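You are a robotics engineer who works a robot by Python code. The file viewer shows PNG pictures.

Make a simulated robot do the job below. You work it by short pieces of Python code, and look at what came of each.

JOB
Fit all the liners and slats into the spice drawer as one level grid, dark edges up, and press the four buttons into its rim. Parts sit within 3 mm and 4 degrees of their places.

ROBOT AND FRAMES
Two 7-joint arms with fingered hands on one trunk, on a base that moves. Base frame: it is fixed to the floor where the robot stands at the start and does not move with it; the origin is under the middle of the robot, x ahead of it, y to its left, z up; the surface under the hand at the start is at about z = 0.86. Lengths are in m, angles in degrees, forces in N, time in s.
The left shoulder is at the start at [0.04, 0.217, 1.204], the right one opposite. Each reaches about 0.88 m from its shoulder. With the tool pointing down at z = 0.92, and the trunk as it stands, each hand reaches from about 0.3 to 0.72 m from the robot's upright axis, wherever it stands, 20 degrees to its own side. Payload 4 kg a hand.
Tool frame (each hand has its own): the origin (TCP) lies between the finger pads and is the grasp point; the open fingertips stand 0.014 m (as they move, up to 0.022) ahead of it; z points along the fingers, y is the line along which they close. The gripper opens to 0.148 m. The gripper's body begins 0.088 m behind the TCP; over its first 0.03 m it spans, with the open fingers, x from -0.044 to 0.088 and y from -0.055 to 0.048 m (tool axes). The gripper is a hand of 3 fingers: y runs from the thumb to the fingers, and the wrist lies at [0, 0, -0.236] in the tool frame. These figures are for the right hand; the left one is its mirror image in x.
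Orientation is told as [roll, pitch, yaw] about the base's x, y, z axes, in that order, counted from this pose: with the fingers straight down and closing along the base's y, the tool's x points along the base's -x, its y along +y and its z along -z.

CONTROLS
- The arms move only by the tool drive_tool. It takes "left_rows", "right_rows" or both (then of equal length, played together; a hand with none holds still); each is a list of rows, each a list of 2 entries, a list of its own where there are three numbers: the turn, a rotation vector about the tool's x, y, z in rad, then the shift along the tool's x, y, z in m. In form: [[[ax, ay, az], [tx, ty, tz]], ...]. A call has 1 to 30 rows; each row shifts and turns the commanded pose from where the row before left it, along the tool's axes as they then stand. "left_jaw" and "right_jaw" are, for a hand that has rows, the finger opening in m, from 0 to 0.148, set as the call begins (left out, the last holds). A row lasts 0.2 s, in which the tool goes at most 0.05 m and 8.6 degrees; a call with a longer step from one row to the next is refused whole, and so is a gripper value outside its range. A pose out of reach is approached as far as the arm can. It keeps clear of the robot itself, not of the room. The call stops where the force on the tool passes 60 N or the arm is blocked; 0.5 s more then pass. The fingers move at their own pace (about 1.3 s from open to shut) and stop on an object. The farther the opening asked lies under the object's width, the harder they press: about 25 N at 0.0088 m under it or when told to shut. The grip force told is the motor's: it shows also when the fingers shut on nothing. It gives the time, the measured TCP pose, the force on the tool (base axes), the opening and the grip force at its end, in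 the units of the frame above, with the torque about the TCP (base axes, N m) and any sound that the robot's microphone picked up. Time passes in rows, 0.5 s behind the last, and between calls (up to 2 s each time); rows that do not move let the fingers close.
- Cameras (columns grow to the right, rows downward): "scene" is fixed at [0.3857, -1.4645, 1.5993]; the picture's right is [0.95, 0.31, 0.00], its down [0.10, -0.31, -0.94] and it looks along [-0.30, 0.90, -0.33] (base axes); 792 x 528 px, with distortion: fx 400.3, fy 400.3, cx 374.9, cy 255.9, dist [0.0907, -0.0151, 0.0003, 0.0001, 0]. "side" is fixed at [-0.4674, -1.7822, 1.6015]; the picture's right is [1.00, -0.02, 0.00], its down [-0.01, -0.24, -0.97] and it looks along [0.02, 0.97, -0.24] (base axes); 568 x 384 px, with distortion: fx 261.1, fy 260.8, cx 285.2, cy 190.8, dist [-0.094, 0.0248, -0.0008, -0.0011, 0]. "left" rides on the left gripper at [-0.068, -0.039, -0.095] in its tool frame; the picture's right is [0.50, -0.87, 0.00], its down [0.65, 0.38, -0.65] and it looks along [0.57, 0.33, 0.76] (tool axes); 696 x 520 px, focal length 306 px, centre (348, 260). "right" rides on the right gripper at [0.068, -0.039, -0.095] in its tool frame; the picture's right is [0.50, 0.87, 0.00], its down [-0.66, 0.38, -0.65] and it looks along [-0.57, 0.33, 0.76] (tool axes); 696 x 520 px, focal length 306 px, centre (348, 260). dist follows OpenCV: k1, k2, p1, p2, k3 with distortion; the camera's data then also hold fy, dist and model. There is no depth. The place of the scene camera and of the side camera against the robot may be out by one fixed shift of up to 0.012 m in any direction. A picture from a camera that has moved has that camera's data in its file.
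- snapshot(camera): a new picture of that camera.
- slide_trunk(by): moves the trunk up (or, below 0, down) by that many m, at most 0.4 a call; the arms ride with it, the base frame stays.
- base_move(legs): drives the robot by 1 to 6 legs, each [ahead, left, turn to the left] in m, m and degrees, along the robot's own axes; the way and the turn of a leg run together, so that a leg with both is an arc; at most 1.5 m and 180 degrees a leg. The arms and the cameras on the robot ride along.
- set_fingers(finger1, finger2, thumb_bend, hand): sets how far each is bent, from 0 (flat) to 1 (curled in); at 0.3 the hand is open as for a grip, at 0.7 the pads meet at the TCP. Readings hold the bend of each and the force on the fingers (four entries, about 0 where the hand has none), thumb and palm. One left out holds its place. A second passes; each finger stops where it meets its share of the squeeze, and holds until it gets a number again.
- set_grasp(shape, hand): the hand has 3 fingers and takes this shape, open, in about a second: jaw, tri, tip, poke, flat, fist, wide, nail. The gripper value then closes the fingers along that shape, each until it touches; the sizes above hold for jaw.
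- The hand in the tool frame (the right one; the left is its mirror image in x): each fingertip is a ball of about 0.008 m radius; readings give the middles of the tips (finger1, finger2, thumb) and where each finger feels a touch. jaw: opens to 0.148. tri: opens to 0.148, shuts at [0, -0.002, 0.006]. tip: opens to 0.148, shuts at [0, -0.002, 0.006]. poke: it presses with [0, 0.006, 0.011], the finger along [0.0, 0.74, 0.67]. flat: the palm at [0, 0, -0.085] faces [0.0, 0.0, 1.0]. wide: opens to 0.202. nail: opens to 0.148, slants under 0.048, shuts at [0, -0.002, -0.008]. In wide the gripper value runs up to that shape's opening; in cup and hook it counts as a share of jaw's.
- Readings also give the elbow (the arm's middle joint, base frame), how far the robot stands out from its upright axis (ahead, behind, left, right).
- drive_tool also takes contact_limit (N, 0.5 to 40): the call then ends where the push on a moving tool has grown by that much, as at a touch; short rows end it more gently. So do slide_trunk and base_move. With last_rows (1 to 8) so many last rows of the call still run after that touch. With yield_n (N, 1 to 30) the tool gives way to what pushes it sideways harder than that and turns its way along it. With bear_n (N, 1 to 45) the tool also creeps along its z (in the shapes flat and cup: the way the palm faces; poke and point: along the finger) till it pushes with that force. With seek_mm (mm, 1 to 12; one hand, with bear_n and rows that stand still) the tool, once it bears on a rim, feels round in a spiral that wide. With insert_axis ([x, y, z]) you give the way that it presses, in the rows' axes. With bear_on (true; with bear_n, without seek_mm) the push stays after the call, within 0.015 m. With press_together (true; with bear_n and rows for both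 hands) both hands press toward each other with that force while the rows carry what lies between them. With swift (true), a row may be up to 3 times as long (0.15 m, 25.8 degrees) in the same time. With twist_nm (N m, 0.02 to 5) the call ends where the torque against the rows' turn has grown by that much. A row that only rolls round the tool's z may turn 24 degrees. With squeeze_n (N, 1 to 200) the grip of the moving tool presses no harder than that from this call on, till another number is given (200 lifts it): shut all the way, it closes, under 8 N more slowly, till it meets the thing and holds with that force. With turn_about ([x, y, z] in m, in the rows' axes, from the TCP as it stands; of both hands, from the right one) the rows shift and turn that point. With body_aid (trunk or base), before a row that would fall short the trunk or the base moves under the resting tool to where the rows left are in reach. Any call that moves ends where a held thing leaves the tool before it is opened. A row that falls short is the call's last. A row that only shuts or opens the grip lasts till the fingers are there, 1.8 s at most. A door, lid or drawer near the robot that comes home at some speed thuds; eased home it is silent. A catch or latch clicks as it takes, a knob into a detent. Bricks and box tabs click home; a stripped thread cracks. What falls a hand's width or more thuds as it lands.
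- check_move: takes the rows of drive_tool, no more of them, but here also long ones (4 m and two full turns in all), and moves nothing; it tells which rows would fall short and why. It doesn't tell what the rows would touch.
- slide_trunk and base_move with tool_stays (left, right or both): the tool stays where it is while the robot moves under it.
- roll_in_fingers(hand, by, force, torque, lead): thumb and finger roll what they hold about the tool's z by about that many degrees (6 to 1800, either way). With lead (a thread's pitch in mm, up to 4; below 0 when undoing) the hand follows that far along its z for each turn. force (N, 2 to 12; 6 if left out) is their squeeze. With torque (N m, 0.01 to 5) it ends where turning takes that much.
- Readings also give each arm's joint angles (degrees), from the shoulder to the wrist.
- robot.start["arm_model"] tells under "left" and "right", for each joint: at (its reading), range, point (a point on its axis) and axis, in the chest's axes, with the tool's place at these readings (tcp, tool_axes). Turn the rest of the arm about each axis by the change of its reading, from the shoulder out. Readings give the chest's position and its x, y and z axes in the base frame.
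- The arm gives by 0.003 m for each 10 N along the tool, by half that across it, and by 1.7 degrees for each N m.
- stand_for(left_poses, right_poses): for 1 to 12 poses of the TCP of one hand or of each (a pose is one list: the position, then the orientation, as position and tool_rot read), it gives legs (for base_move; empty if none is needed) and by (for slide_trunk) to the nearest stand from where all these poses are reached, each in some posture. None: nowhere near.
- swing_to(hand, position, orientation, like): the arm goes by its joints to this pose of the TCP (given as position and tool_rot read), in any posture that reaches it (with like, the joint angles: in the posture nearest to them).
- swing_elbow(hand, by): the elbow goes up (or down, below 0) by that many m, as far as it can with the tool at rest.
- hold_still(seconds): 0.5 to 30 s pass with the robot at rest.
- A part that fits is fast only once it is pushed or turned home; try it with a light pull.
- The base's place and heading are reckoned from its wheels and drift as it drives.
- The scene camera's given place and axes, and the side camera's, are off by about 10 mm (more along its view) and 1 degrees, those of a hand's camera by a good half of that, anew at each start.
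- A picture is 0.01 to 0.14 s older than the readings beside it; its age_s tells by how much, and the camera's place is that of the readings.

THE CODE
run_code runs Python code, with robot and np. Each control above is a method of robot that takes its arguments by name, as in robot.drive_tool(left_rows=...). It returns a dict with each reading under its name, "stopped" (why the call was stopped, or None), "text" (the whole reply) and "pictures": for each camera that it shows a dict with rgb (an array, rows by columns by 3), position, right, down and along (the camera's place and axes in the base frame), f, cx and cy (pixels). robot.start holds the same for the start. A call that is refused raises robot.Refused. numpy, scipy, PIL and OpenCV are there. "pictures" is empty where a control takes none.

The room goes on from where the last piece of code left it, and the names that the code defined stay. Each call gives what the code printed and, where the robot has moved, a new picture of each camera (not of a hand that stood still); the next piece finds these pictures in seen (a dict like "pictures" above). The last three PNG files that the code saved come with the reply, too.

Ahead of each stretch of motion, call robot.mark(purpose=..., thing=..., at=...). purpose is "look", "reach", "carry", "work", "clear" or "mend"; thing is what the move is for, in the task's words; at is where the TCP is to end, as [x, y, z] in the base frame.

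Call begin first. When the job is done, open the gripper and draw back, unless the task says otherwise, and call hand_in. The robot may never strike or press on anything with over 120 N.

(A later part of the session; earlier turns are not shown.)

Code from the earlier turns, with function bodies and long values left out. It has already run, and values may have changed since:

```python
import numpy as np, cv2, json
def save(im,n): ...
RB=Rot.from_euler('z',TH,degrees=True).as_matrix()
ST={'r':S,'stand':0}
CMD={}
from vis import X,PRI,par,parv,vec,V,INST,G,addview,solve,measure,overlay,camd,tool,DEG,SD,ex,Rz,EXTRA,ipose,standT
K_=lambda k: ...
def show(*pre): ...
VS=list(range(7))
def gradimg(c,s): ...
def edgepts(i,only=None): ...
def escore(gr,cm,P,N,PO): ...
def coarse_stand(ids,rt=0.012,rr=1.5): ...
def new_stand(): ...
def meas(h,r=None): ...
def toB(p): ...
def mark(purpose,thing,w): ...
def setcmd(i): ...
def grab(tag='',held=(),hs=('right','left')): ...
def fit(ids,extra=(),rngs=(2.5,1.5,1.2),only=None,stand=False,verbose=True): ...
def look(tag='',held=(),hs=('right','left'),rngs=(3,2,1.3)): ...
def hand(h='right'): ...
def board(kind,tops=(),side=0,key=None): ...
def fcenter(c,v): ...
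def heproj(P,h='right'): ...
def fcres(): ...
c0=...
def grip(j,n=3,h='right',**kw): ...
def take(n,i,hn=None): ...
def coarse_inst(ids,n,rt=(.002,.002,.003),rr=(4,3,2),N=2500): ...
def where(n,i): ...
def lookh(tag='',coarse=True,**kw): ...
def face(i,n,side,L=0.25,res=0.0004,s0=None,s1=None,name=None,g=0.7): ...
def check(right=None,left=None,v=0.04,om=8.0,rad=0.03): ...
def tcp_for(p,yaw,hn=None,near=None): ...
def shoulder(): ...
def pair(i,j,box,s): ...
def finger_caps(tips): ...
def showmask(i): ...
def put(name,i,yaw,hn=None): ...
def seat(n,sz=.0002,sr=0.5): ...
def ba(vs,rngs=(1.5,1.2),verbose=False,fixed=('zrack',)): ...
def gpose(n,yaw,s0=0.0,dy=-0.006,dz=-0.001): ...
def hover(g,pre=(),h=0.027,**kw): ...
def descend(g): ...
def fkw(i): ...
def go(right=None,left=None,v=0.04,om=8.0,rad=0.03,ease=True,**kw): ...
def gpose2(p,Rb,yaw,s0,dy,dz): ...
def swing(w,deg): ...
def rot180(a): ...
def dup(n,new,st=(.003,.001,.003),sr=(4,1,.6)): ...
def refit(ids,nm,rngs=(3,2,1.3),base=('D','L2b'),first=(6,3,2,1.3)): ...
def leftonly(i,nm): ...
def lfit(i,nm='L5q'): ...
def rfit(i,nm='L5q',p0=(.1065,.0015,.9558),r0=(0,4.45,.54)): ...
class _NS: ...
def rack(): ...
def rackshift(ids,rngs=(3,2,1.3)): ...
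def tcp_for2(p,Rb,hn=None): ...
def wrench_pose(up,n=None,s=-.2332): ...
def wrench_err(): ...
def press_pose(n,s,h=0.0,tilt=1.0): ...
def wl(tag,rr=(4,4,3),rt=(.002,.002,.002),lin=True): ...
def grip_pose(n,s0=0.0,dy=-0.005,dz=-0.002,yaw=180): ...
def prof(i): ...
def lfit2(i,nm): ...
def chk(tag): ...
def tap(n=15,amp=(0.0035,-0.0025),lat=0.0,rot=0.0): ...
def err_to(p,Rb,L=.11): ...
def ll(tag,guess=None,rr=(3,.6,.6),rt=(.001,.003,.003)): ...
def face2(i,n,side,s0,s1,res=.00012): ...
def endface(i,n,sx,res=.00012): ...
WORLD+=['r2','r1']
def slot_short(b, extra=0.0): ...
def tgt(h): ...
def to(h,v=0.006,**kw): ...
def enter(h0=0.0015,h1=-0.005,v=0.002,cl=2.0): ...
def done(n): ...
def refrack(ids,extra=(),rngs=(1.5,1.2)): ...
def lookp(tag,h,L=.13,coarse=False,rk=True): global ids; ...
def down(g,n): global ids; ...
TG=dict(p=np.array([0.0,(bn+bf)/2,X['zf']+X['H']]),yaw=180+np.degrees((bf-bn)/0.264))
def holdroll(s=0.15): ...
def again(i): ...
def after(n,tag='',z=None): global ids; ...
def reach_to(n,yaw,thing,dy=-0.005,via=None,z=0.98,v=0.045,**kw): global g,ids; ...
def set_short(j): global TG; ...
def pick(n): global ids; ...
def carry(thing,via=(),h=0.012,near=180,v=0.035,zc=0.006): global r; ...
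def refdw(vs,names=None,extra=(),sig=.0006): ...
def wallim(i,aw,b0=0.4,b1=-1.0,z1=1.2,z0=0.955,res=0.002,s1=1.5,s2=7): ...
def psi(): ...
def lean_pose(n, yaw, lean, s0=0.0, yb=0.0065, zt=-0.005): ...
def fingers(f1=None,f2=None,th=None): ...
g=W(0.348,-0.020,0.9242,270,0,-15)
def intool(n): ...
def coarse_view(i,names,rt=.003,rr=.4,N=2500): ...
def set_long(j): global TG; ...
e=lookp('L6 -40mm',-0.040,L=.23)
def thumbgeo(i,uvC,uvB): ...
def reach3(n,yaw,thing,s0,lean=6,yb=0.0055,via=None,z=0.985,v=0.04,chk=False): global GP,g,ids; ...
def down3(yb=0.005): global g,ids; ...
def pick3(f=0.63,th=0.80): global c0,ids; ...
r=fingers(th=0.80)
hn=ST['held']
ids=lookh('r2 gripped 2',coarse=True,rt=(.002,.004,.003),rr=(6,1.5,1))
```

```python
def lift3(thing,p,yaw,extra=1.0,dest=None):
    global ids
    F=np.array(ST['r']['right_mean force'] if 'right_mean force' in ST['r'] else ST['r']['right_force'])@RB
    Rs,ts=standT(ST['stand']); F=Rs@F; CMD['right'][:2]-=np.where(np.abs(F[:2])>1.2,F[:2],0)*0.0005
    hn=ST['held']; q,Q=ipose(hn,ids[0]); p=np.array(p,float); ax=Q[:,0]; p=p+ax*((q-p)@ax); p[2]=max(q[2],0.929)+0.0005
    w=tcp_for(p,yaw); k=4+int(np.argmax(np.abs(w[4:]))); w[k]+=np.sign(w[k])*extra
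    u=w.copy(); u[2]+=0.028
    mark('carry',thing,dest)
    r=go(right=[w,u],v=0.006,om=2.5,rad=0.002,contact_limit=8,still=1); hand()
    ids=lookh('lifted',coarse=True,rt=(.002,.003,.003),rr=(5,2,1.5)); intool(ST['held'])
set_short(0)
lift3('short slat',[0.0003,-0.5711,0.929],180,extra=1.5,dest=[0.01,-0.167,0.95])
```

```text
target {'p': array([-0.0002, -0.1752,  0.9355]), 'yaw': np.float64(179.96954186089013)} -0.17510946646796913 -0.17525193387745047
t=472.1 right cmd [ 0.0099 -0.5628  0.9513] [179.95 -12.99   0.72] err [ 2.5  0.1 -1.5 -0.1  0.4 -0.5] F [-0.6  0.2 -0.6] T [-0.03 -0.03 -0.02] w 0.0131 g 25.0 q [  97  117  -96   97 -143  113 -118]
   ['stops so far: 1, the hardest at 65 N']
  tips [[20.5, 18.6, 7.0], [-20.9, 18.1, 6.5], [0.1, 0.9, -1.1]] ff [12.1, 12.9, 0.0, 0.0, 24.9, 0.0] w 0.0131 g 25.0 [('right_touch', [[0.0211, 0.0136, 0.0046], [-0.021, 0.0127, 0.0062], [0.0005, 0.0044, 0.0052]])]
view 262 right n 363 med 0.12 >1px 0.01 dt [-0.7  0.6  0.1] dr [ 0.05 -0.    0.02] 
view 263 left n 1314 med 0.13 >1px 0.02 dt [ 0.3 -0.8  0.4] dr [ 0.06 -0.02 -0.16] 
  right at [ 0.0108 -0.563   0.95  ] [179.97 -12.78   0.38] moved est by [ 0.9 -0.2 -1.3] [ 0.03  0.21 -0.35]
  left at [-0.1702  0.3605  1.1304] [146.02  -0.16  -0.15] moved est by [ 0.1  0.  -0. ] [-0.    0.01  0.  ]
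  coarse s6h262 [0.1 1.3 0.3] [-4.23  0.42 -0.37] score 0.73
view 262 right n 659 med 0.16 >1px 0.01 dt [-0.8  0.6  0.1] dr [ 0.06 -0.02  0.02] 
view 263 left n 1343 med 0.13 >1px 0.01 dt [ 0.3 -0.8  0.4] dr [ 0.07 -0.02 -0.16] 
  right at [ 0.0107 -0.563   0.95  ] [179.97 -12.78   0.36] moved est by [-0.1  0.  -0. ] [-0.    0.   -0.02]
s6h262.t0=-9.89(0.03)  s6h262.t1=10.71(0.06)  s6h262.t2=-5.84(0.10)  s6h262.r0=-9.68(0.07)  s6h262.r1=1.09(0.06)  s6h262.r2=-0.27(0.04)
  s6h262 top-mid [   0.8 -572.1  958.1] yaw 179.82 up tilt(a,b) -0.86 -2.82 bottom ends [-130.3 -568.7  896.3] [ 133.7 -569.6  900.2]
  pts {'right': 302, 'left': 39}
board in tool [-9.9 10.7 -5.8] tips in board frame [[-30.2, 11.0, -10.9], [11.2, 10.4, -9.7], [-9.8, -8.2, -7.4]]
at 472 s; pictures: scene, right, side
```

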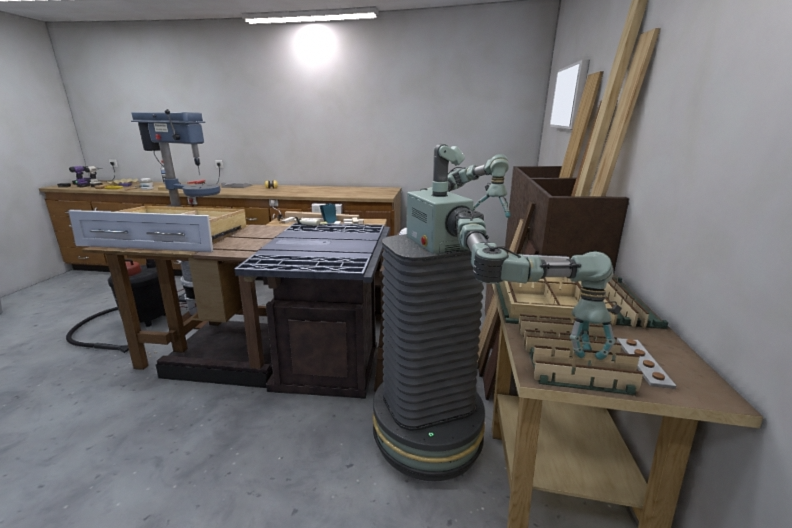

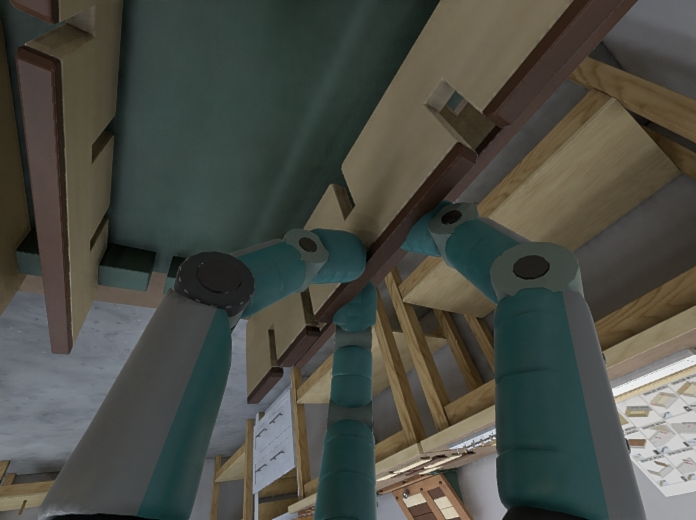

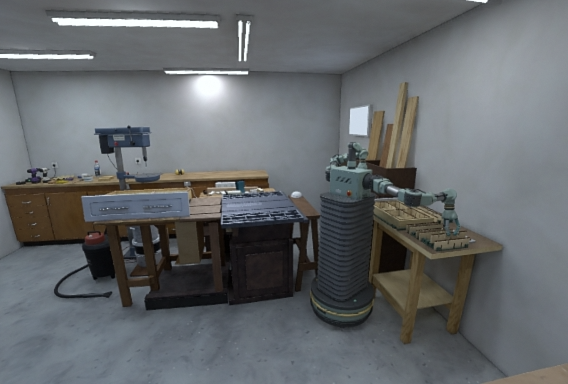

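```python
def carry3(tag,via=(),h=0.012,near=180,v=0.035,zc=0.006,L=.13,drift=(0,0)):
    global r,e,W_arr
    w=tcp_for(tgt(h),TG['yaw'],near=near); c=CMD['right'].copy()
    u2=c.copy(); u2[2]=w[2]+zc; u2[:2]+=drift; u3=w.copy(); u3[2]+=zc
    prev=(via[-1] if len(via) else u2); d=u3[:2]-prev[:2]; u3[:2]-=0.03*d/np.linalg.norm(d)
    r=go(right=[u2]+list(via)+[u3,w],v=v,om=7.5,rad=0.012,still=1); hand(); W_arr=w
    e=lookp(tag,h,L=L,coarse=True); show(ST['held']+'.')
def relax(k=0.4): CMD['right'][:3]+=k*(W_arr[:3]-CMD['right'][:3])
carry3('s2 above')
save(overlay(ids[0]),'a.png')
```

```text
t=475.8 right cmd [ 0.0095 -0.1664  0.9992] [180.19 -15.61   1.17] err [ 3.4  1.1 -1.7  0.  -0.   0.2] F [-1.1  0.2 -0.5] T [ 0.02 -0.02  0.  ] w 0.0132 g 24.4 q [  84   70  -80  130 -144  142  -56]
   ['stops so far: 1, the hardest at 65 N']
  tips [[21.3, 19.6, 6.8], [-20.3, 18.5, 6.8], [0.1, 0.9, -1.1]] ff [11.7, 12.7, 0.1, 0.1, 24.5, 0.0] w 0.0132 g 24.4 [('right_touch', [[0.0204, 0.0147, 0.0044], [-0.0197, 0.0129, 0.0068], [-0.0004, 0.0058, 0.0052]])]
view 264 right n 858 med 0.30 >1px 0.09 dt [-0.5  0.1  0.3] dr [-0.01 -0.02 -0.04] 
view 265 left n 1132 med 0.12 >1px 0.02 dt [ 0.3 -0.8  0.4] dr [ 0.07 -0.03 -0.17] 
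  right at [ 0.0121 -0.1666  0.999 ] [180.12 -15.72   1.38] moved est by [ 2.6 -0.2 -0.2] [-0.06 -0.12  0.21]
  left at [-0.1704  0.3606  1.1303] [146.01  -0.16  -0.18] moved est by [-0.3  0.1 -0.2] [-0.01  0.   -0.03]
  coarse s6h264 [0.1 0.3 0.4] [0.87 0.18 0.16] score 0.69
view 264 right n 1099 med 0.26 >1px 0.01 dt [-0.5  0.1  0.3] dr [-0.02 -0.01 -0.04] 
view 265 left n 1182 med 0.13 >1px 0.01 dt [ 0.3 -0.8  0.4] dr [ 0.07 -0.03 -0.17] 
  right at [ 0.0121 -0.1666  0.999 ] [180.13 -15.73   1.39] moved est by [-0. -0. -0.] [ 0.   -0.01  0.01]
s6h264.t0=-9.66(0.03)  s6h264.t1=11.01(0.06)  s6h264.t2=-6.23(0.11)  s6h264.r0=-8.71(0.08)  s6h264.r1=1.19(0.06)  s6h264.r2=-0.16(0.05)
  s6h264 top-mid [   2.6 -175.5 1008.2] yaw -179.99 up tilt(a,b) 0.11 1.08 bottom ends [-129.5 -176.6  948.5] [ 134.5 -176.6  948. ]
  pts {'right': 296, 'left': 53}
view 264 right n 1146 med 0.27 >1px 0.06 dt [-0.4  0.1  0.4] dr [-0.01 -0.05 -0.02] 
view 265 left n 1184 med 0.13 >1px 0.01 dt [ 0.3 -0.8  0.4] dr [ 0.06 -0.02 -0.17] 
  right at [ 0.0121 -0.1666  0.9992] [180.13 -15.72   1.35] moved est by [ 0.1 -0.   0.1] [ 0.01  0.01 -0.04]
  err top-mid [ 2.9 -0.4  0.4] bottom -s [ 2.8 -1.4  0.2] +s [ 2.8 -1.5  0.6] rot [-1.05  0.1   0.03]
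s6h264.t0=-9.65(0.03)  s6h264.t1=11.05(0.06)  s6h264.t2=-6.16(0.11)  s6h264.r0=-8.74(0.08)  s6h264.r1=1.16(0.06)  s6h264.r2=-0.19(0.05)
at 476 s; pictures: scene, right, side, a.png
```

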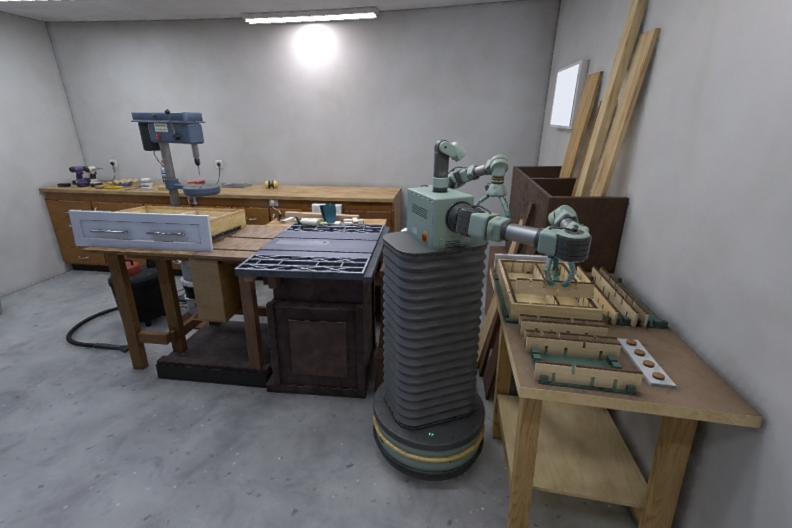

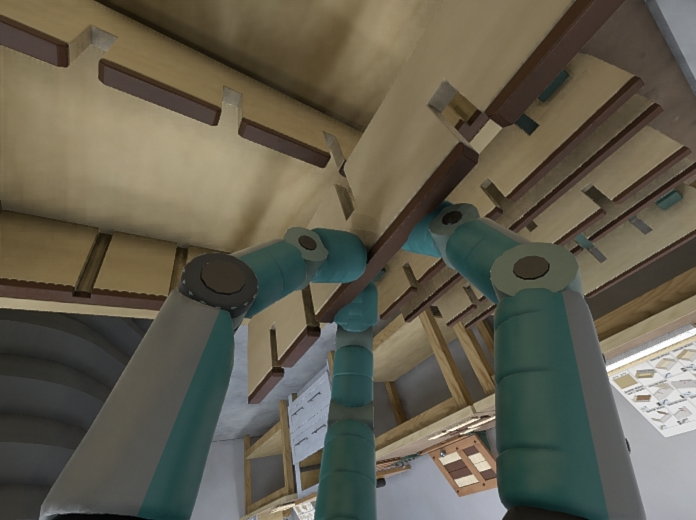

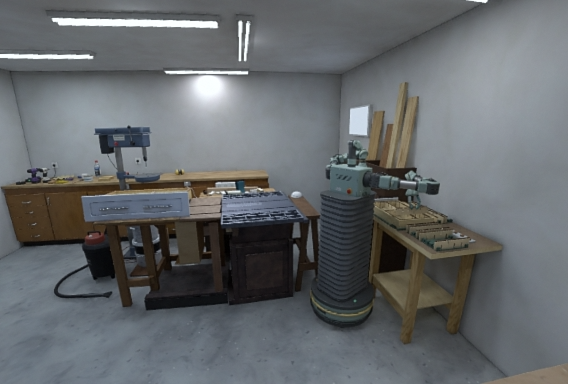

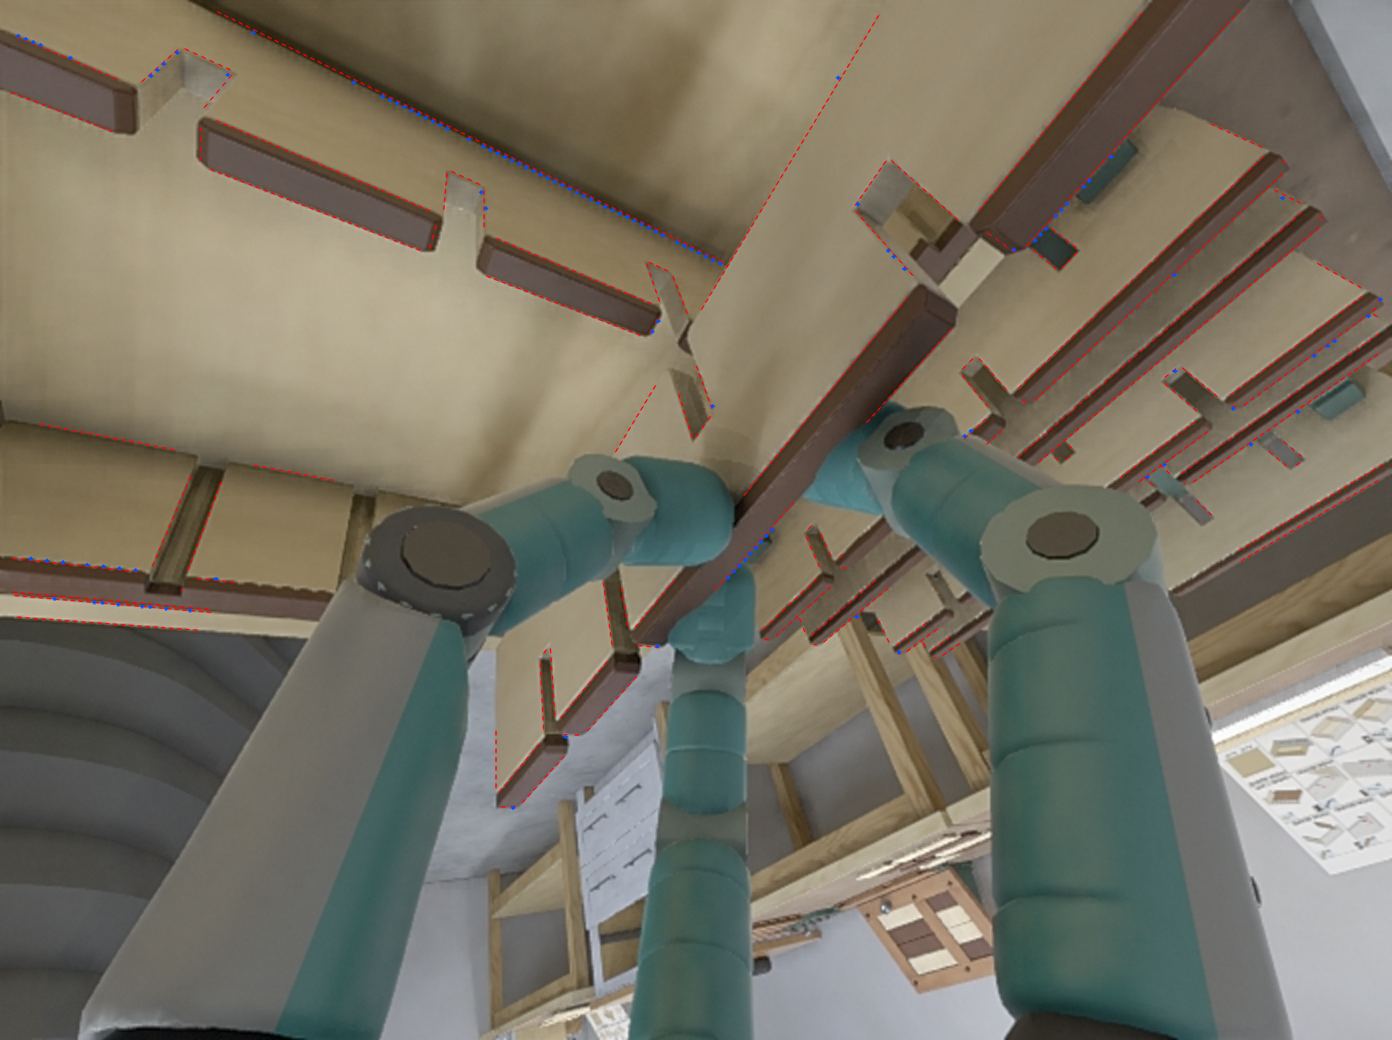

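```python
relax()
r=to(0.0025,v=0.005)
e=lookp('s2 2mm',0.0025)
```

```text
t=477.0 right cmd [ 0.0093 -0.1661  0.9895] [180.11 -14.67   1.26] err [ 1.7  0.5 -1.2  0.1 -0.  -0.1] F [-0.5 -0.1  0. ] T [ 0.01 -0.01 -0.02] w 0.0132 g 24.6 q [  78   71  -78  131 -144  138  -53]
   ['stops so far: 1, the hardest at 65 N']
view 266 right n 934 med 0.29 >1px 0.08 dt [-0.7  0.4  0.3] dr [-0.04 -0.1  -0.1 ] 
view 267 left n 1138 med 0.12 >1px 0.02 dt [ 0.4 -0.8  0.2] dr [ 0.06 -0.03 -0.17] 
  right at [ 0.0096 -0.1664  0.9892] [180.09 -14.71   1.16] moved est by [ 0.3 -0.3 -0.3] [-0.02 -0.04 -0.1 ]
  left at [-0.1703  0.3607  1.1301] [146.01  -0.17  -0.16] moved est by [ 0.1  0.1 -0.2] [-0.01 -0.02  0.02]
view 266 right n 1193 med 0.28 >1px 0.02 dt [-0.7  0.4  0.3] dr [-0.05 -0.1  -0.1 ] 
view 267 left n 1182 med 0.12 >1px 0.01 dt [ 0.4 -0.8  0.3] dr [ 0.06 -0.03 -0.17] 
  right at [ 0.0096 -0.1663  0.9892] [180.1  -14.72   1.16] moved est by [-0.  0. -0.] [ 0.   -0.01  0.  ]
s6h266.t0=-9.66(0.03)  s6h266.t1=10.89(0.06)  s6h266.t2=-6.52(0.11)  s6h266.r0=-8.37(0.09)  s6h266.r1=1.33(0.06)  s6h266.r2=-0.07(0.04)
  s6h266 top-mid [   0.1 -175.2  998.5] yaw -179.90 up tilt(a,b) -0.27 0.43 bottom ends [-131.6 -175.9  937.9] [ 132.4 -175.4  939.1]
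  pts {'right': 308, 'left': 52}
view 266 right n 1241 med 0.29 >1px 0.06 dt [-0.7  0.4  0.3] dr [-0.05 -0.1  -0.1 ] 
view 267 left n 1190 med 0.12 >1px 0.02 dt [ 0.4 -0.8  0.3] dr [ 0.06 -0.03 -0.17] 
  right at [ 0.0096 -0.1663  0.9892] [180.1  -14.72   1.16] moved est by [ 0.  0. -0.] [ 0.  0. -0.]
  err top-mid [0.3 0.  0.1] bottom -s [ 0.6 -0.1  0.7] +s [ 0.6 -0.8 -0.6] rot [-0.44 -0.28  0.14]
at 477 s; pictures: scene, right, side
```

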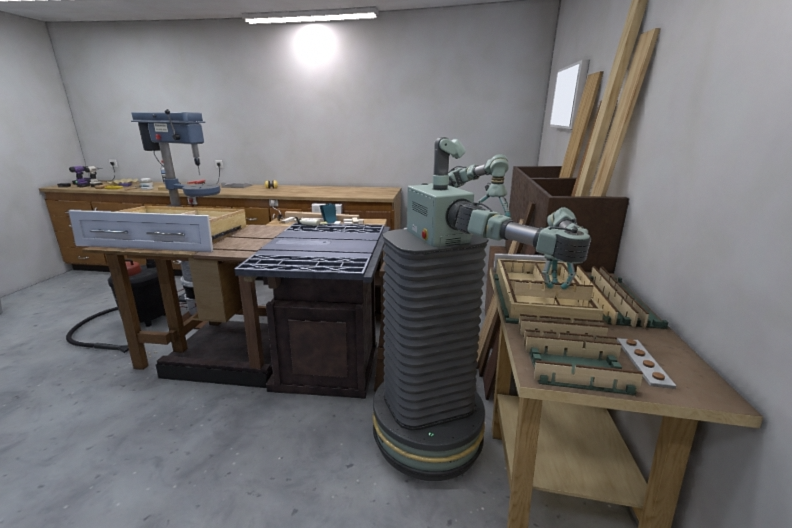

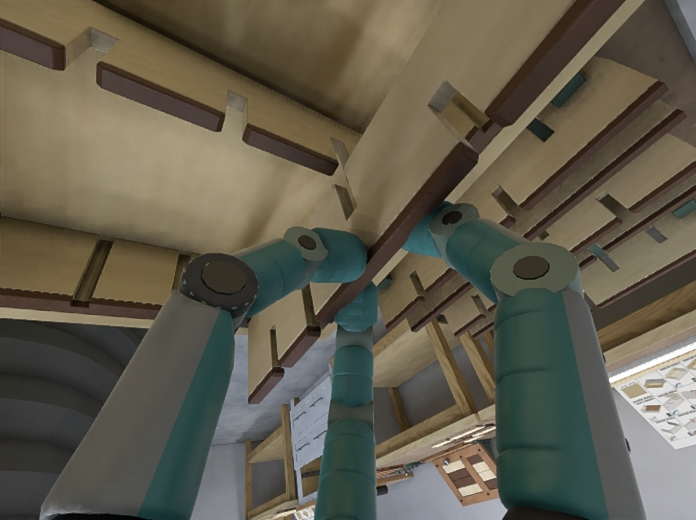

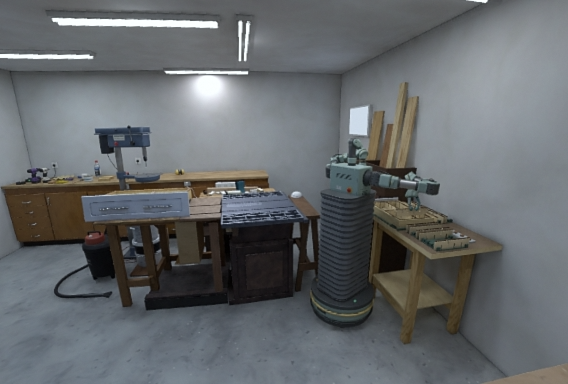

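```python
hn=ST['held']; X[hn+'.r0']+=0.15*DEG
r=enter(h0=0.0015,h1=-0.004,v=0.002)
e=lookp('s2 -4mm',-0.004)
```

```text
t=478.6 right cmd [ 0.0093 -0.1663  0.9827] [180.   -14.13   1.47] err [ 3.2  1.1  0.5 -0.3  0.  -0. ] F [-0.7 -0.4 -1.2] T [0.01 0.03 0.04] w 0.0131 g 25.5 q [  77   71  -78  131 -143  136  -52]
   ['stops so far: 1, the hardest at 65 N']
view 268 right n 1048 med 0.33 >1px 0.11 dt [-0.5 -0.4  1.4] dr [-0.01 -0.06 -0.03] 
view 269 left n 1148 med 0.13 >1px 0.02 dt [ 0.4 -0.8  0.3] dr [ 0.06 -0.03 -0.16] 
  right at [ 0.0109 -0.1658  0.9842] [179.61 -14.17   1.42] moved est by [1.6 0.4 1.5] [-0.39 -0.04 -0.05]
  left at [-0.1703  0.3607  1.1303] [146.01  -0.17  -0.17] moved est by [-0.  -0.   0.2] [ 0.    0.   -0.01]
view 268 right n 1278 med 0.26 >1px 0.03 dt [-0.6 -0.7  1.2] dr [-0.02 -0.03 -0.  ] 
view 269 left n 1187 med 0.13 >1px 0.01 dt [ 0.4 -0.8  0.3] dr [ 0.06 -0.03 -0.16] 
  right at [ 0.0108 -0.1661  0.984 ] [179.64 -14.19   1.44] moved est by [-0.1 -0.3 -0.2] [ 0.03 -0.02  0.02]
s6h268.t0=-9.59(0.03)  s6h268.t1=11.21(0.06)  s6h268.t2=-6.09(0.12)  s6h268.r0=-8.63(0.08)  s6h268.r1=1.02(0.06)  s6h268.r2=0.03(0.04)
  s6h268 top-mid [   1.3 -175.4  992.9] yaw 179.70 up tilt(a,b) 0.22 -0.36 bottom ends [-130.9 -174.3  933.4] [ 133.1 -175.7  932.4]
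  pts {'right': 302, 'left': 49}
view 268 right n 1352 med 0.29 >1px 0.08 dt [-0.6 -0.7  1.2] dr [-0.02 -0.03  0.  ] 
view 269 left n 1195 med 0.13 >1px 0.02 dt [ 0.3 -0.8  0.3] dr [ 0.07 -0.03 -0.16] 
  right at [ 0.0108 -0.1661  0.984 ] [179.65 -14.18   1.44] moved est by [ 0. -0. -0.] [ 0.01  0.01 -0.  ]
  err top-mid [ 1.5 -0.2  0.9] bottom -s [ 1.3 -0.5  0.4] +s [1.3 0.8 1.5] rot [ 0.38  0.23 -0.28]
at 479 s; pictures: scene, right, side
```

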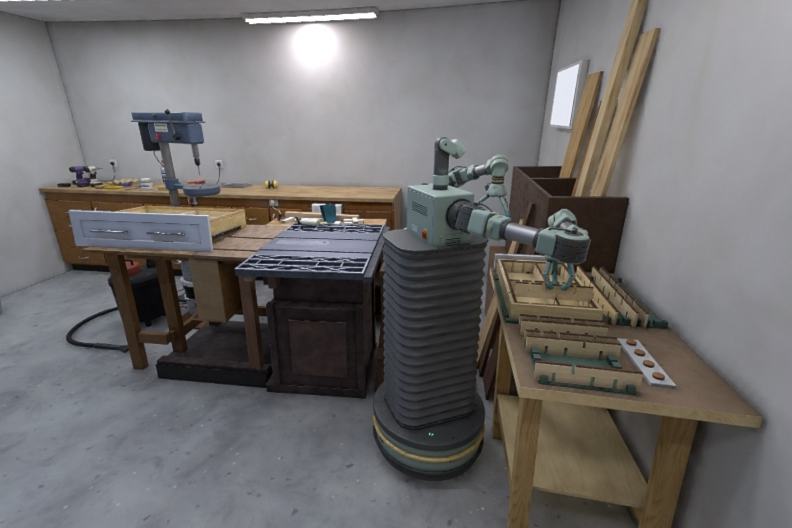

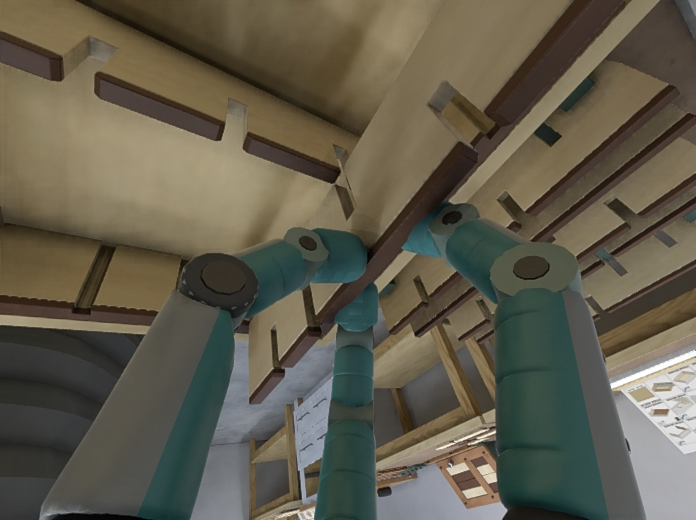

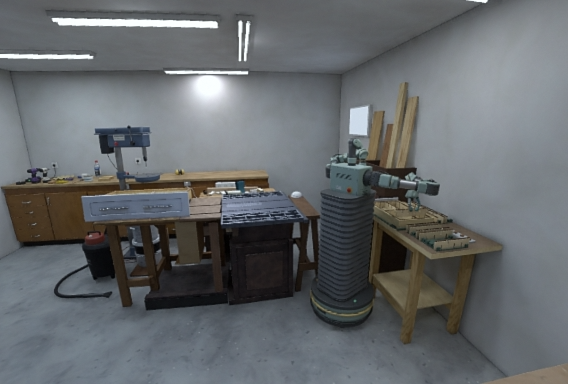

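```python
r=to(-0.035,v=0.005,contact_limit=4); hand()
e=lookp('s2 -35mm',-0.035)
```

```text
t=481.0 right cmd [ 0.0093 -0.1659  0.9521] [179.89 -14.57   1.14] err [ 0.2 -0.6 -1.5  0.4 -0.   0.1] F [ 2.8  0.8 -0.7] T [ 0.02 -0.    0.01] w 0.0132 g 26.5 q [  72   71  -79  131 -145  131  -49]
   ['stops so far: 1, the hardest at 65 N']
  tips [[21.3, 19.6, 6.8], [-19.3, 17.8, 6.9], [0.5, 1.8, -2.2]] ff [12.5, 13.1, 0.0, 0.0, 26.0, 0.0] w 0.0132 g 26.5 [('right_touch', [[0.0208, 0.0146, 0.0048], [-0.0201, 0.0146, 0.0058], [-0.0001, 0.0059, 0.0056]])]
view 270 right n 995 med 0.36 >1px 0.18 dt [-0.  -0.4  0.8] dr [-0.13  0.02 -0.13] 
view 271 left n 1176 med 0.12 >1px 0.01 dt [ 0.4 -0.8  0.3] dr [ 0.06 -0.03 -0.16] 
  right at [ 0.0091 -0.1657  0.9517] [180.16 -14.68   1.31] moved est by [-0.1  0.2 -0.3] [ 0.27 -0.11  0.16]
  left at [-0.17    0.3606  1.1303] [146.01  -0.17  -0.16] moved est by [ 0.3 -0.1 -0. ] [0.   0.   0.01]
view 270 right n 1195 med 0.30 >1px 0.04 dt [-0.  -0.4  0.8] dr [-0.13  0.02 -0.14] 
view 271 left n 1207 med 0.13 >1px 0.01 dt [ 0.4 -0.9  0.2] dr [ 0.06 -0.03 -0.15] 
  right at [ 0.0091 -0.1657  0.9518] [180.15 -14.68   1.31] moved est by [-0.  -0.1  0. ] [-0.01 -0.    0.  ]
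s6h270.t0=-9.52(0.03)  s6h270.t1=11.28(0.07)  s6h270.t2=-6.50(0.12)  s6h270.r0=-8.36(0.09)  s6h270.r1=0.96(0.06)  s6h270.r2=0.03(0.05)
  s6h270 top-mid [  -0.2 -175.   961.1] yaw -179.79 up tilt(a,b) 0.27 0.39 bottom ends [-132.5 -175.9  901.8] [ 131.5 -174.9  900.5]
  pts {'right': 291, 'left': 42}
view 270 right n 1299 med 0.31 >1px 0.14 dt [ 0.  -0.4  0.8] dr [-0.12  0.01 -0.13] 
view 271 left n 1218 med 0.13 >1px 0.02 dt [ 0.4 -0.9  0.2] dr [ 0.06 -0.03 -0.15] 
  right at [ 0.0091 -0.1657  0.9518] [180.16 -14.67   1.3 ] moved est by [0. 0. 0.] [ 0.01  0.01 -0.01]
  err top-mid [0.  0.2 0.2] bottom -s [-0.2  0.4 -0.4] +s [-0.2 -0.8  0.8] rot [-0.38  0.26  0.26]
at 481 s; pictures: scene, right, side
```

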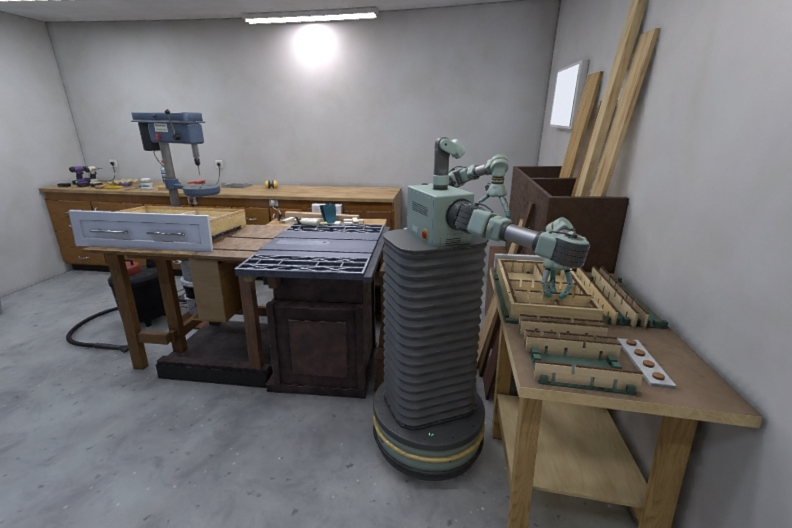

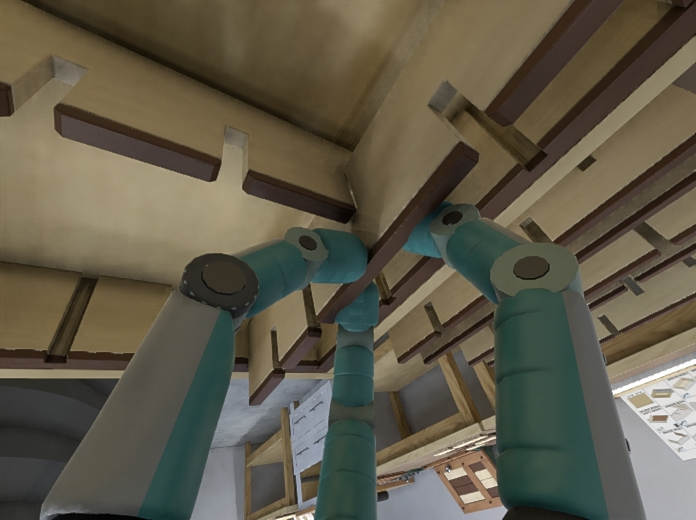

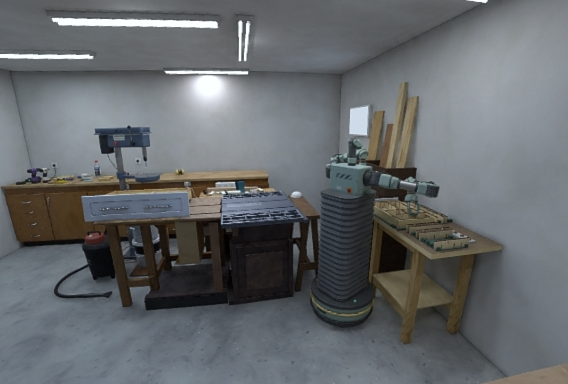

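```python
def release(name,thing,yaw,f=0.50,th=0.70):
    put(name,ids[0],yaw); mark('clear',thing,CMD['right'][:3])
    r=fingers(f,f,th); print([l for l in r['text'].split('\n') if 'sound' in l or 'heard' in l])
    after(name)
    save(overlay(ids[0]),'a.png'); save(overlay(ids[1],(200,180,560,460),4),'b.png')
release('s2b','short slat',180)
```

```text
t=482.1 None bend [0.5, 0.5, 0.71] fingers F [ 0.  -1.1 -0.6] T [-0.01 -0.02 -0.01]
  tips [[38.8, 23.2, 5.4], [-38.3, 22.5, 5.8], [-0.4, -4.7, 4.3]] ff [0.0, 0.0, 0.0, 0.1, 0.0, 0.0] w 0.0332 g 0.0 []
[]
view 272 right n 987 med 0.31 >1px 0.14 dt [-0.  -0.1  0.8] dr [-0.12 -0.01 -0.1 ] 
view 273 left n 1227 med 0.13 >1px 0.01 dt [ 0.4 -0.8  0.2] dr [ 0.06 -0.02 -0.15] 
  right at [ 0.0088 -0.1651  0.9516] [180.12 -14.71   1.31] moved est by [-0.3  0.7 -0.2] [-0.04 -0.04  0.01]
  left at [-0.1703  0.3608  1.1302] [146.02  -0.18  -0.16] moved est by [-0.3  0.2 -0.1] [ 0.01 -0.01  0.  ]
view 272 right n 1172 med 0.27 >1px 0.05 dt [-0.1 -0.7  0.7] dr [-0.12  0.02 -0.1 ] 
view 273 left n 1268 med 0.14 >1px 0.01 dt [ 0.4 -0.8  0.2] dr [ 0.06 -0.02 -0.15] 
  s2b top-mid [  -0.4 -174.9  935.6] yaw -179.95 up tilt(a,b) -0.31 0.31 bottom ends [-132.1 -175.4  874.9] [ 131.9 -175.1  876.3]
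  pts {'right': 211, 'left': 50}
at 482 s; pictures: scene, right, side, a.png, b.png
```

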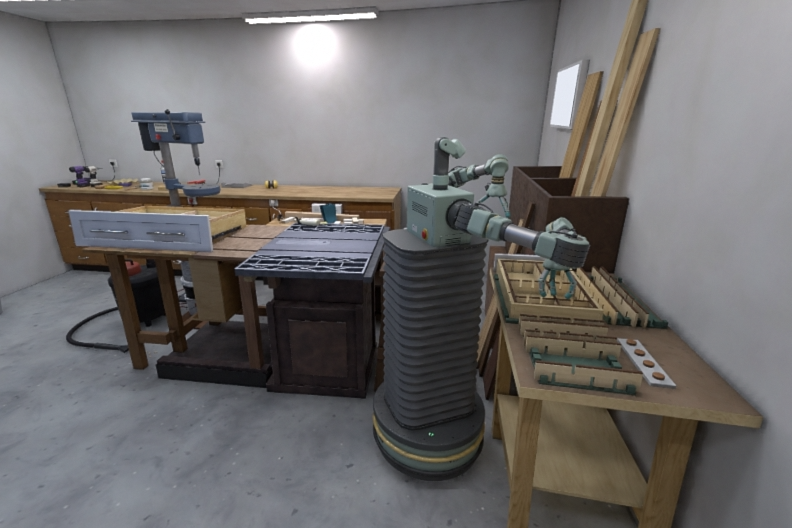

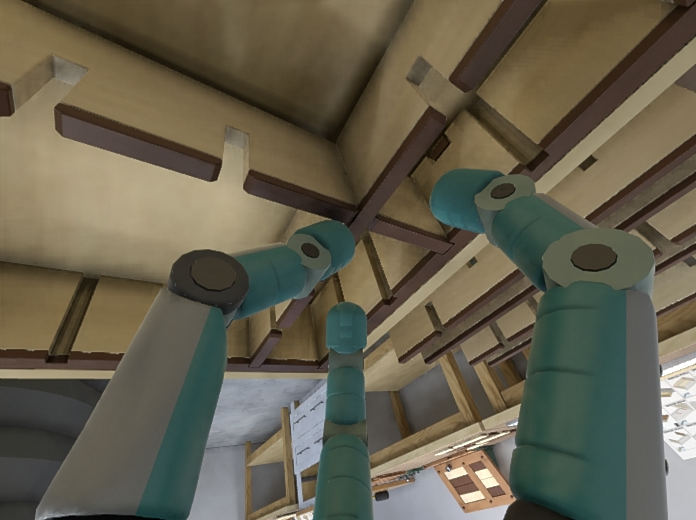

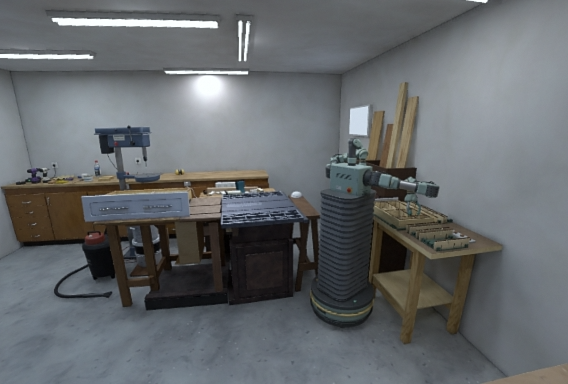

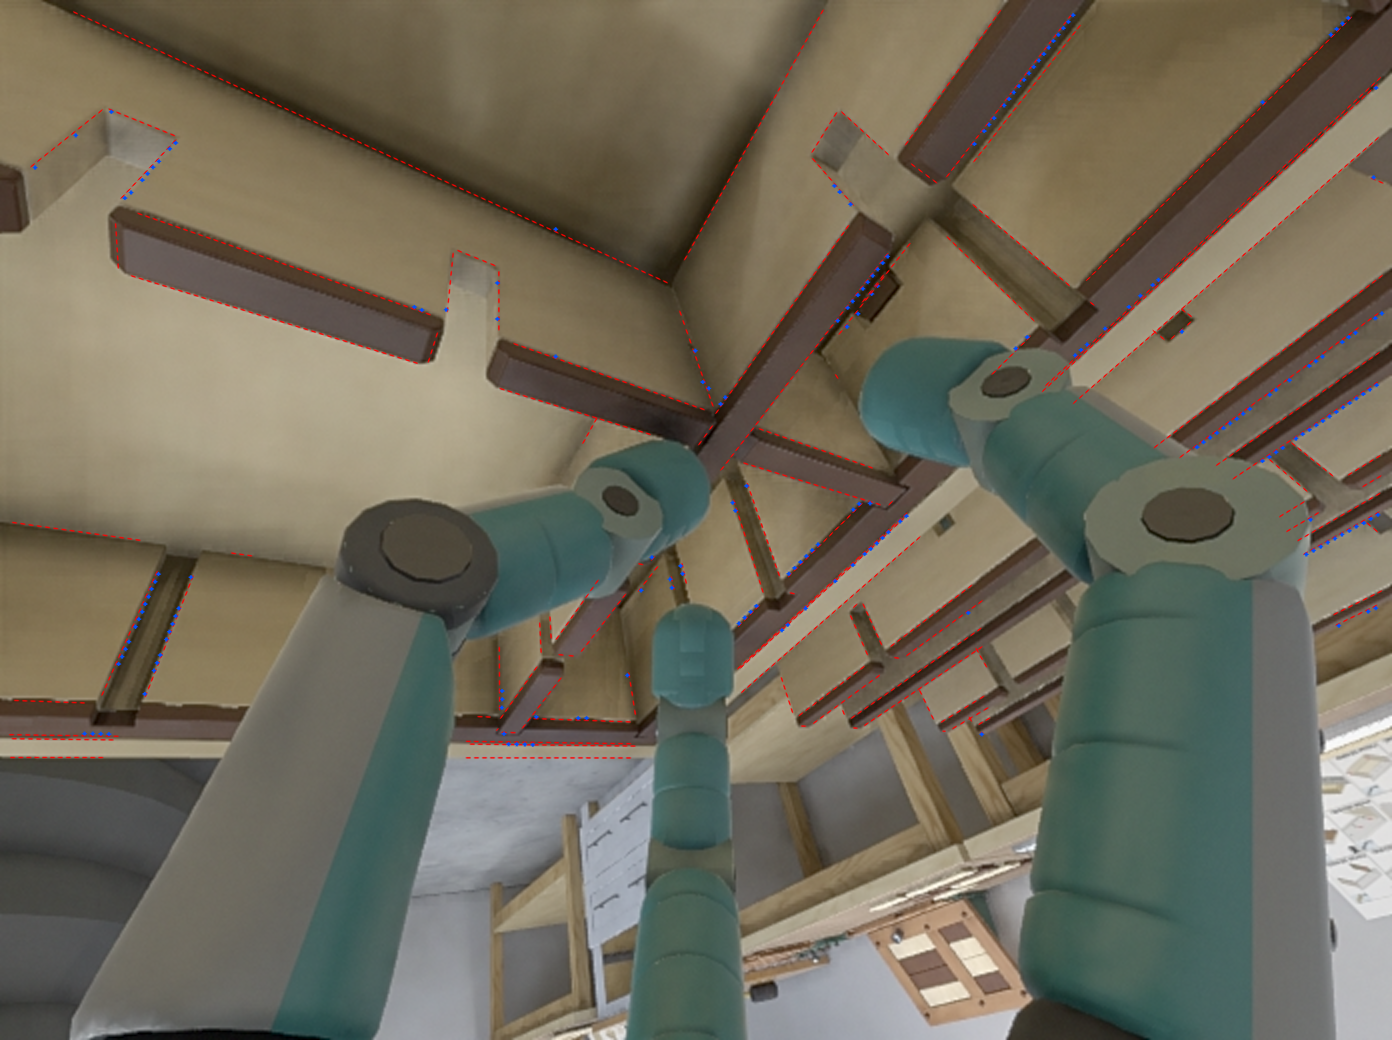

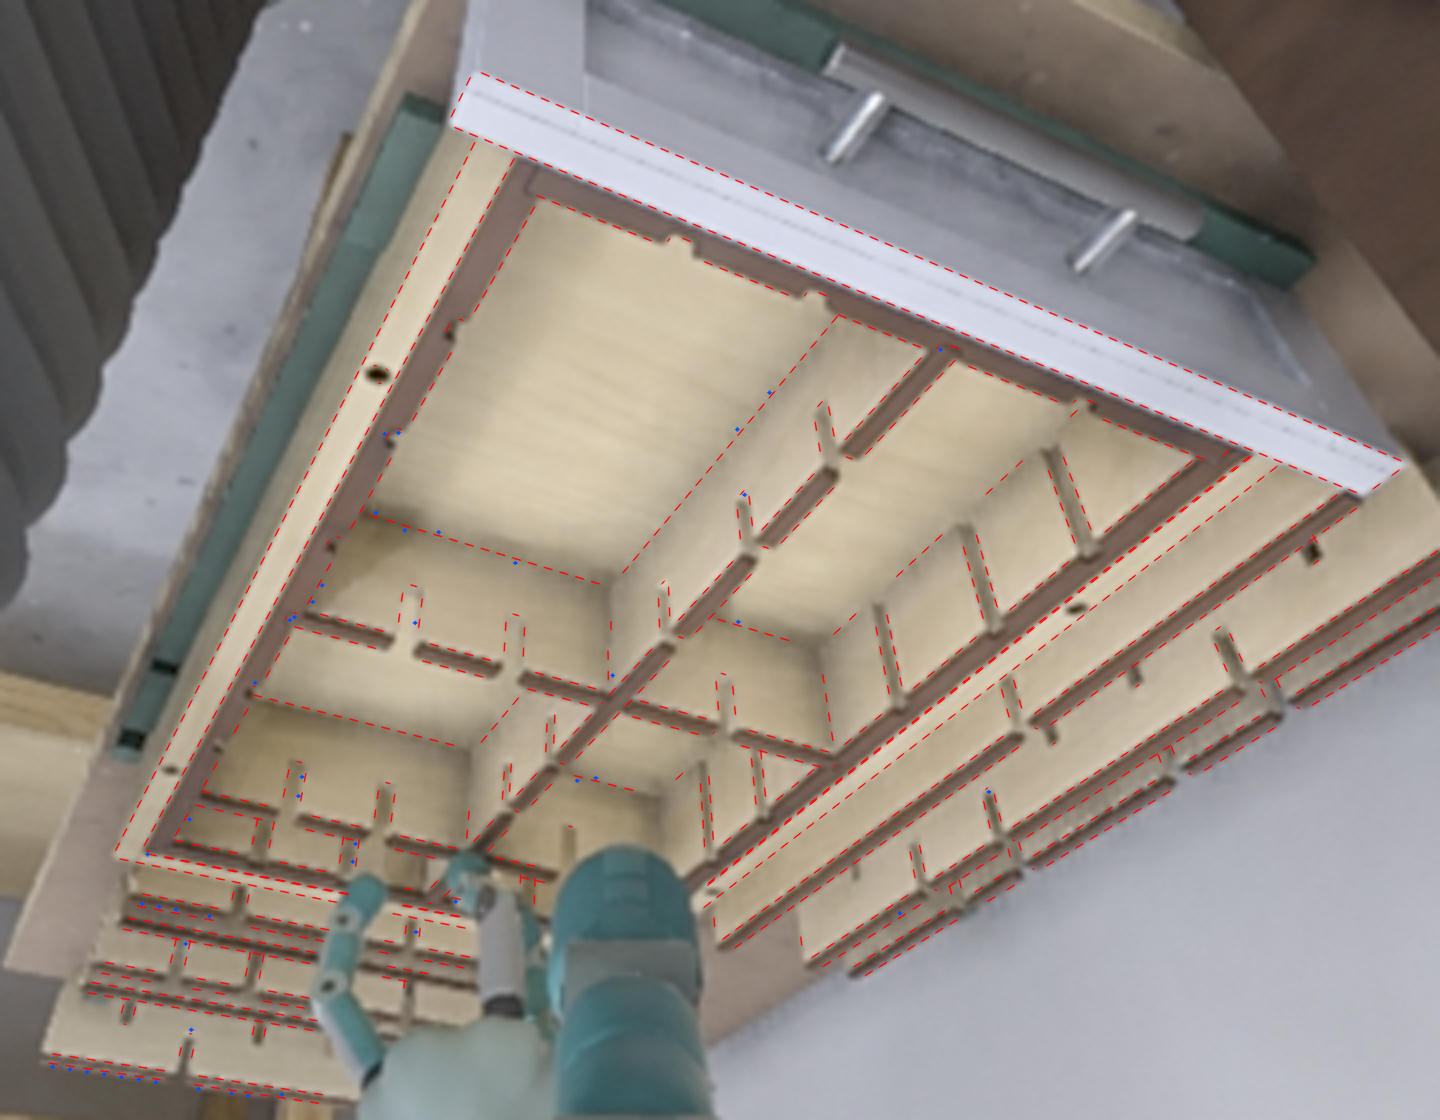

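```python
done('s2b')
def reach3(n,yaw,thing,s0,lean=14,yb=-0.001,via=None,z=0.985,v=0.04,chk=False,f=0.61,th=0.65):
    global g,ids,GP,W_arr
    GP=dict(n=n,yaw=yaw,lean=lean,s0=s0)
    g=lean_pose(n,yaw,lean,s0=s0,yb=yb,zt=-0.0025); c=CMD['right'].copy(); hv=g.copy(); hv[2]+=0.027
    u=c.copy(); u[2]=max(z,c[2]+0.012); a=g.copy(); a[2]=z-0.008
    P=[u]+list(via or [])+[a,hv]
    r=check(right=P+[g])
    if chk or 'every row is in reach' not in r['text']: return False
    mark('reach',thing,g[:3])
    r=go(right=P,v=v,om=8,rad=0.015); W_arr=hv
    fingers(f,f,th)
    ids=look(n+' hover'); refrack(ids); where(n,ids[0]); intool(n); return True
def down3(y0=-0.001,y1=0.0062):
    global ids,g
    n=GP['n']; relax(0.3); m=lean_pose(n,GP['yaw'],GP['lean'],s0=GP['s0'],yb=y0,zt=-0.0025); g=lean_pose(n,GP['yaw'],GP['lean'],s0=GP['s0'],yb=y1,zt=-0.0025)
    m[2]=g[2]+0.001; u=m.copy(); u[2]+=0.016
    r=go(right=[u,m,g],v=0.007,rad=0.003,om=1,contact_limit=4,still=1)
    ids=grab(n+' at grip'); fit(ids,only=[k for k in WORLD if k!=n],rngs=(3,2,1.3)); VS.extend(ids)
    for i in ids: setcmd(i)
    ax=1 if INST[n]['base'][0]=='s' else 0
    coarse_inst(ids[:1],n,rt=(.001,.004,.001),rr=(5,.2,.3),N=5000)
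    for k in range(3): PRI[n+'.t%d'%k]=([X[n+'.t0'],X[n+'.t1'],.929][k],[.002,.002,.0004][k]); PRI[n+'.r%d'%k]=([X[n+'.r0'],0,0][k],[2*DEG,.1*DEG,.3*DEG][k])
    fit(ids,extra=[n],rngs=(2,1.3)); setcmd(ids[0]); where(n,ids[0]); intool(n); hand()
def pick3(th=0.80):
    global ids
    n=GP['n']; hn=take(n,ids[0],INST[n]['base']+'h%d'%ids[0]); ST['roll']=None
    r=fingers(th=th)
    X[hn+'.t1']=0.0095
    ids=lookh(n+' gripped',coarse=True,rt=(.002,.004,.003),rr=(8,1.5,1),N=6000); intool(ST['held'])
reach3('r6',180,'short slat',-0.006)
save(overlay(ids[0]),'a.png')
```

```text
view 272 right n 1184 med 0.26 >1px 0.05 dt [-0.2 -0.9  0.6] dr [-0.12  0.03 -0.08] 
view 273 left n 1266 med 0.14 >1px 0.01 dt [ 0.4 -0.8  0.2] dr [ 0.06 -0.02 -0.15] 
  s2b top-mid [  -0.5 -175.4  935.3] yaw 179.92 up tilt(a,b) -0.01 0.22 bottom ends [-132.4 -175.4  875.2] [ 131.6 -175.8  875.3]
every row is in reach
t=484.7 right cmd [ 0.0066 -0.4283  0.9538] [180. -14.   0.] err [ 3.  -0.  -1.4  0.1  0.1  0. ] F [0.5 0.1 0. ] T [-0.02  0.   -0.01] w 0.0341 g 0.0 q [  76  110  -88  120 -135  104  -83]
   ['stops so far: 1, the hardest at 65 N']
t=485.6 None bend [0.61, 0.61, 0.64] fingers F [-0.6 -1.   0.1] T [ 0.01 -0.03 -0.03]
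  tips [[20.8, 12.6, 5.7], [-21.3, 13.3, 5.4], [-0.3, -17.0, 5.6]] ff [0.0, 0.0, 0.0, 0.0, 0.0, 0.1] w 0.0221 g 0.0 []
view 274 right n 791 med 0.30 >1px 0.08 dt [-0.3 -0.3  0.1] dr [-0.1   0.04 -0.06] 
view 275 left n 1373 med 0.13 >1px 0.02 dt [ 0.4 -0.9  0.4] dr [ 0.06 -0.02 -0.14] 
  right at [ 0.0066 -0.4286  0.953 ] [180.12 -14.08   0.07] moved est by [-0.  -0.3 -0.8] [ 0.12 -0.08  0.07]
  left at [-0.1703  0.3604  1.1304] [146.03  -0.16  -0.16] moved est by [-0.  -0.4  0.2] [ 0.01  0.02 -0.01]
view 274 right n 812 med 0.19 >1px 0.02 dt [-0.4 -0.5  0.4] dr [-0.05 -0.   -0.02] 
view 275 left n 1362 med 0.13 >1px 0.01 dt [ 0.4 -0.8  0.3] dr [ 0.05 -0.02 -0.15] 
  right at [ 0.0065 -0.4289  0.9533] [180.15 -14.02   0.02] moved est by [-0.1 -0.3  0.3] [ 0.03  0.05 -0.05]
  r6 top-mid [   0.5 -427.2  929.1] yaw -179.92 up tilt(a,b) -0.02 0.07 bottom ends [-131.5 -427.4  869.1] [ 132.5 -427.   869.2]
board in tool [-5.9 -7.5 23. ] tips in board frame [[-26.8, 15.3, 21.6], [15.3, 16.0, 22.1], [-5.6, -13.4, 14.6]]
at 486 s; pictures: scene, right, side, a.png
```

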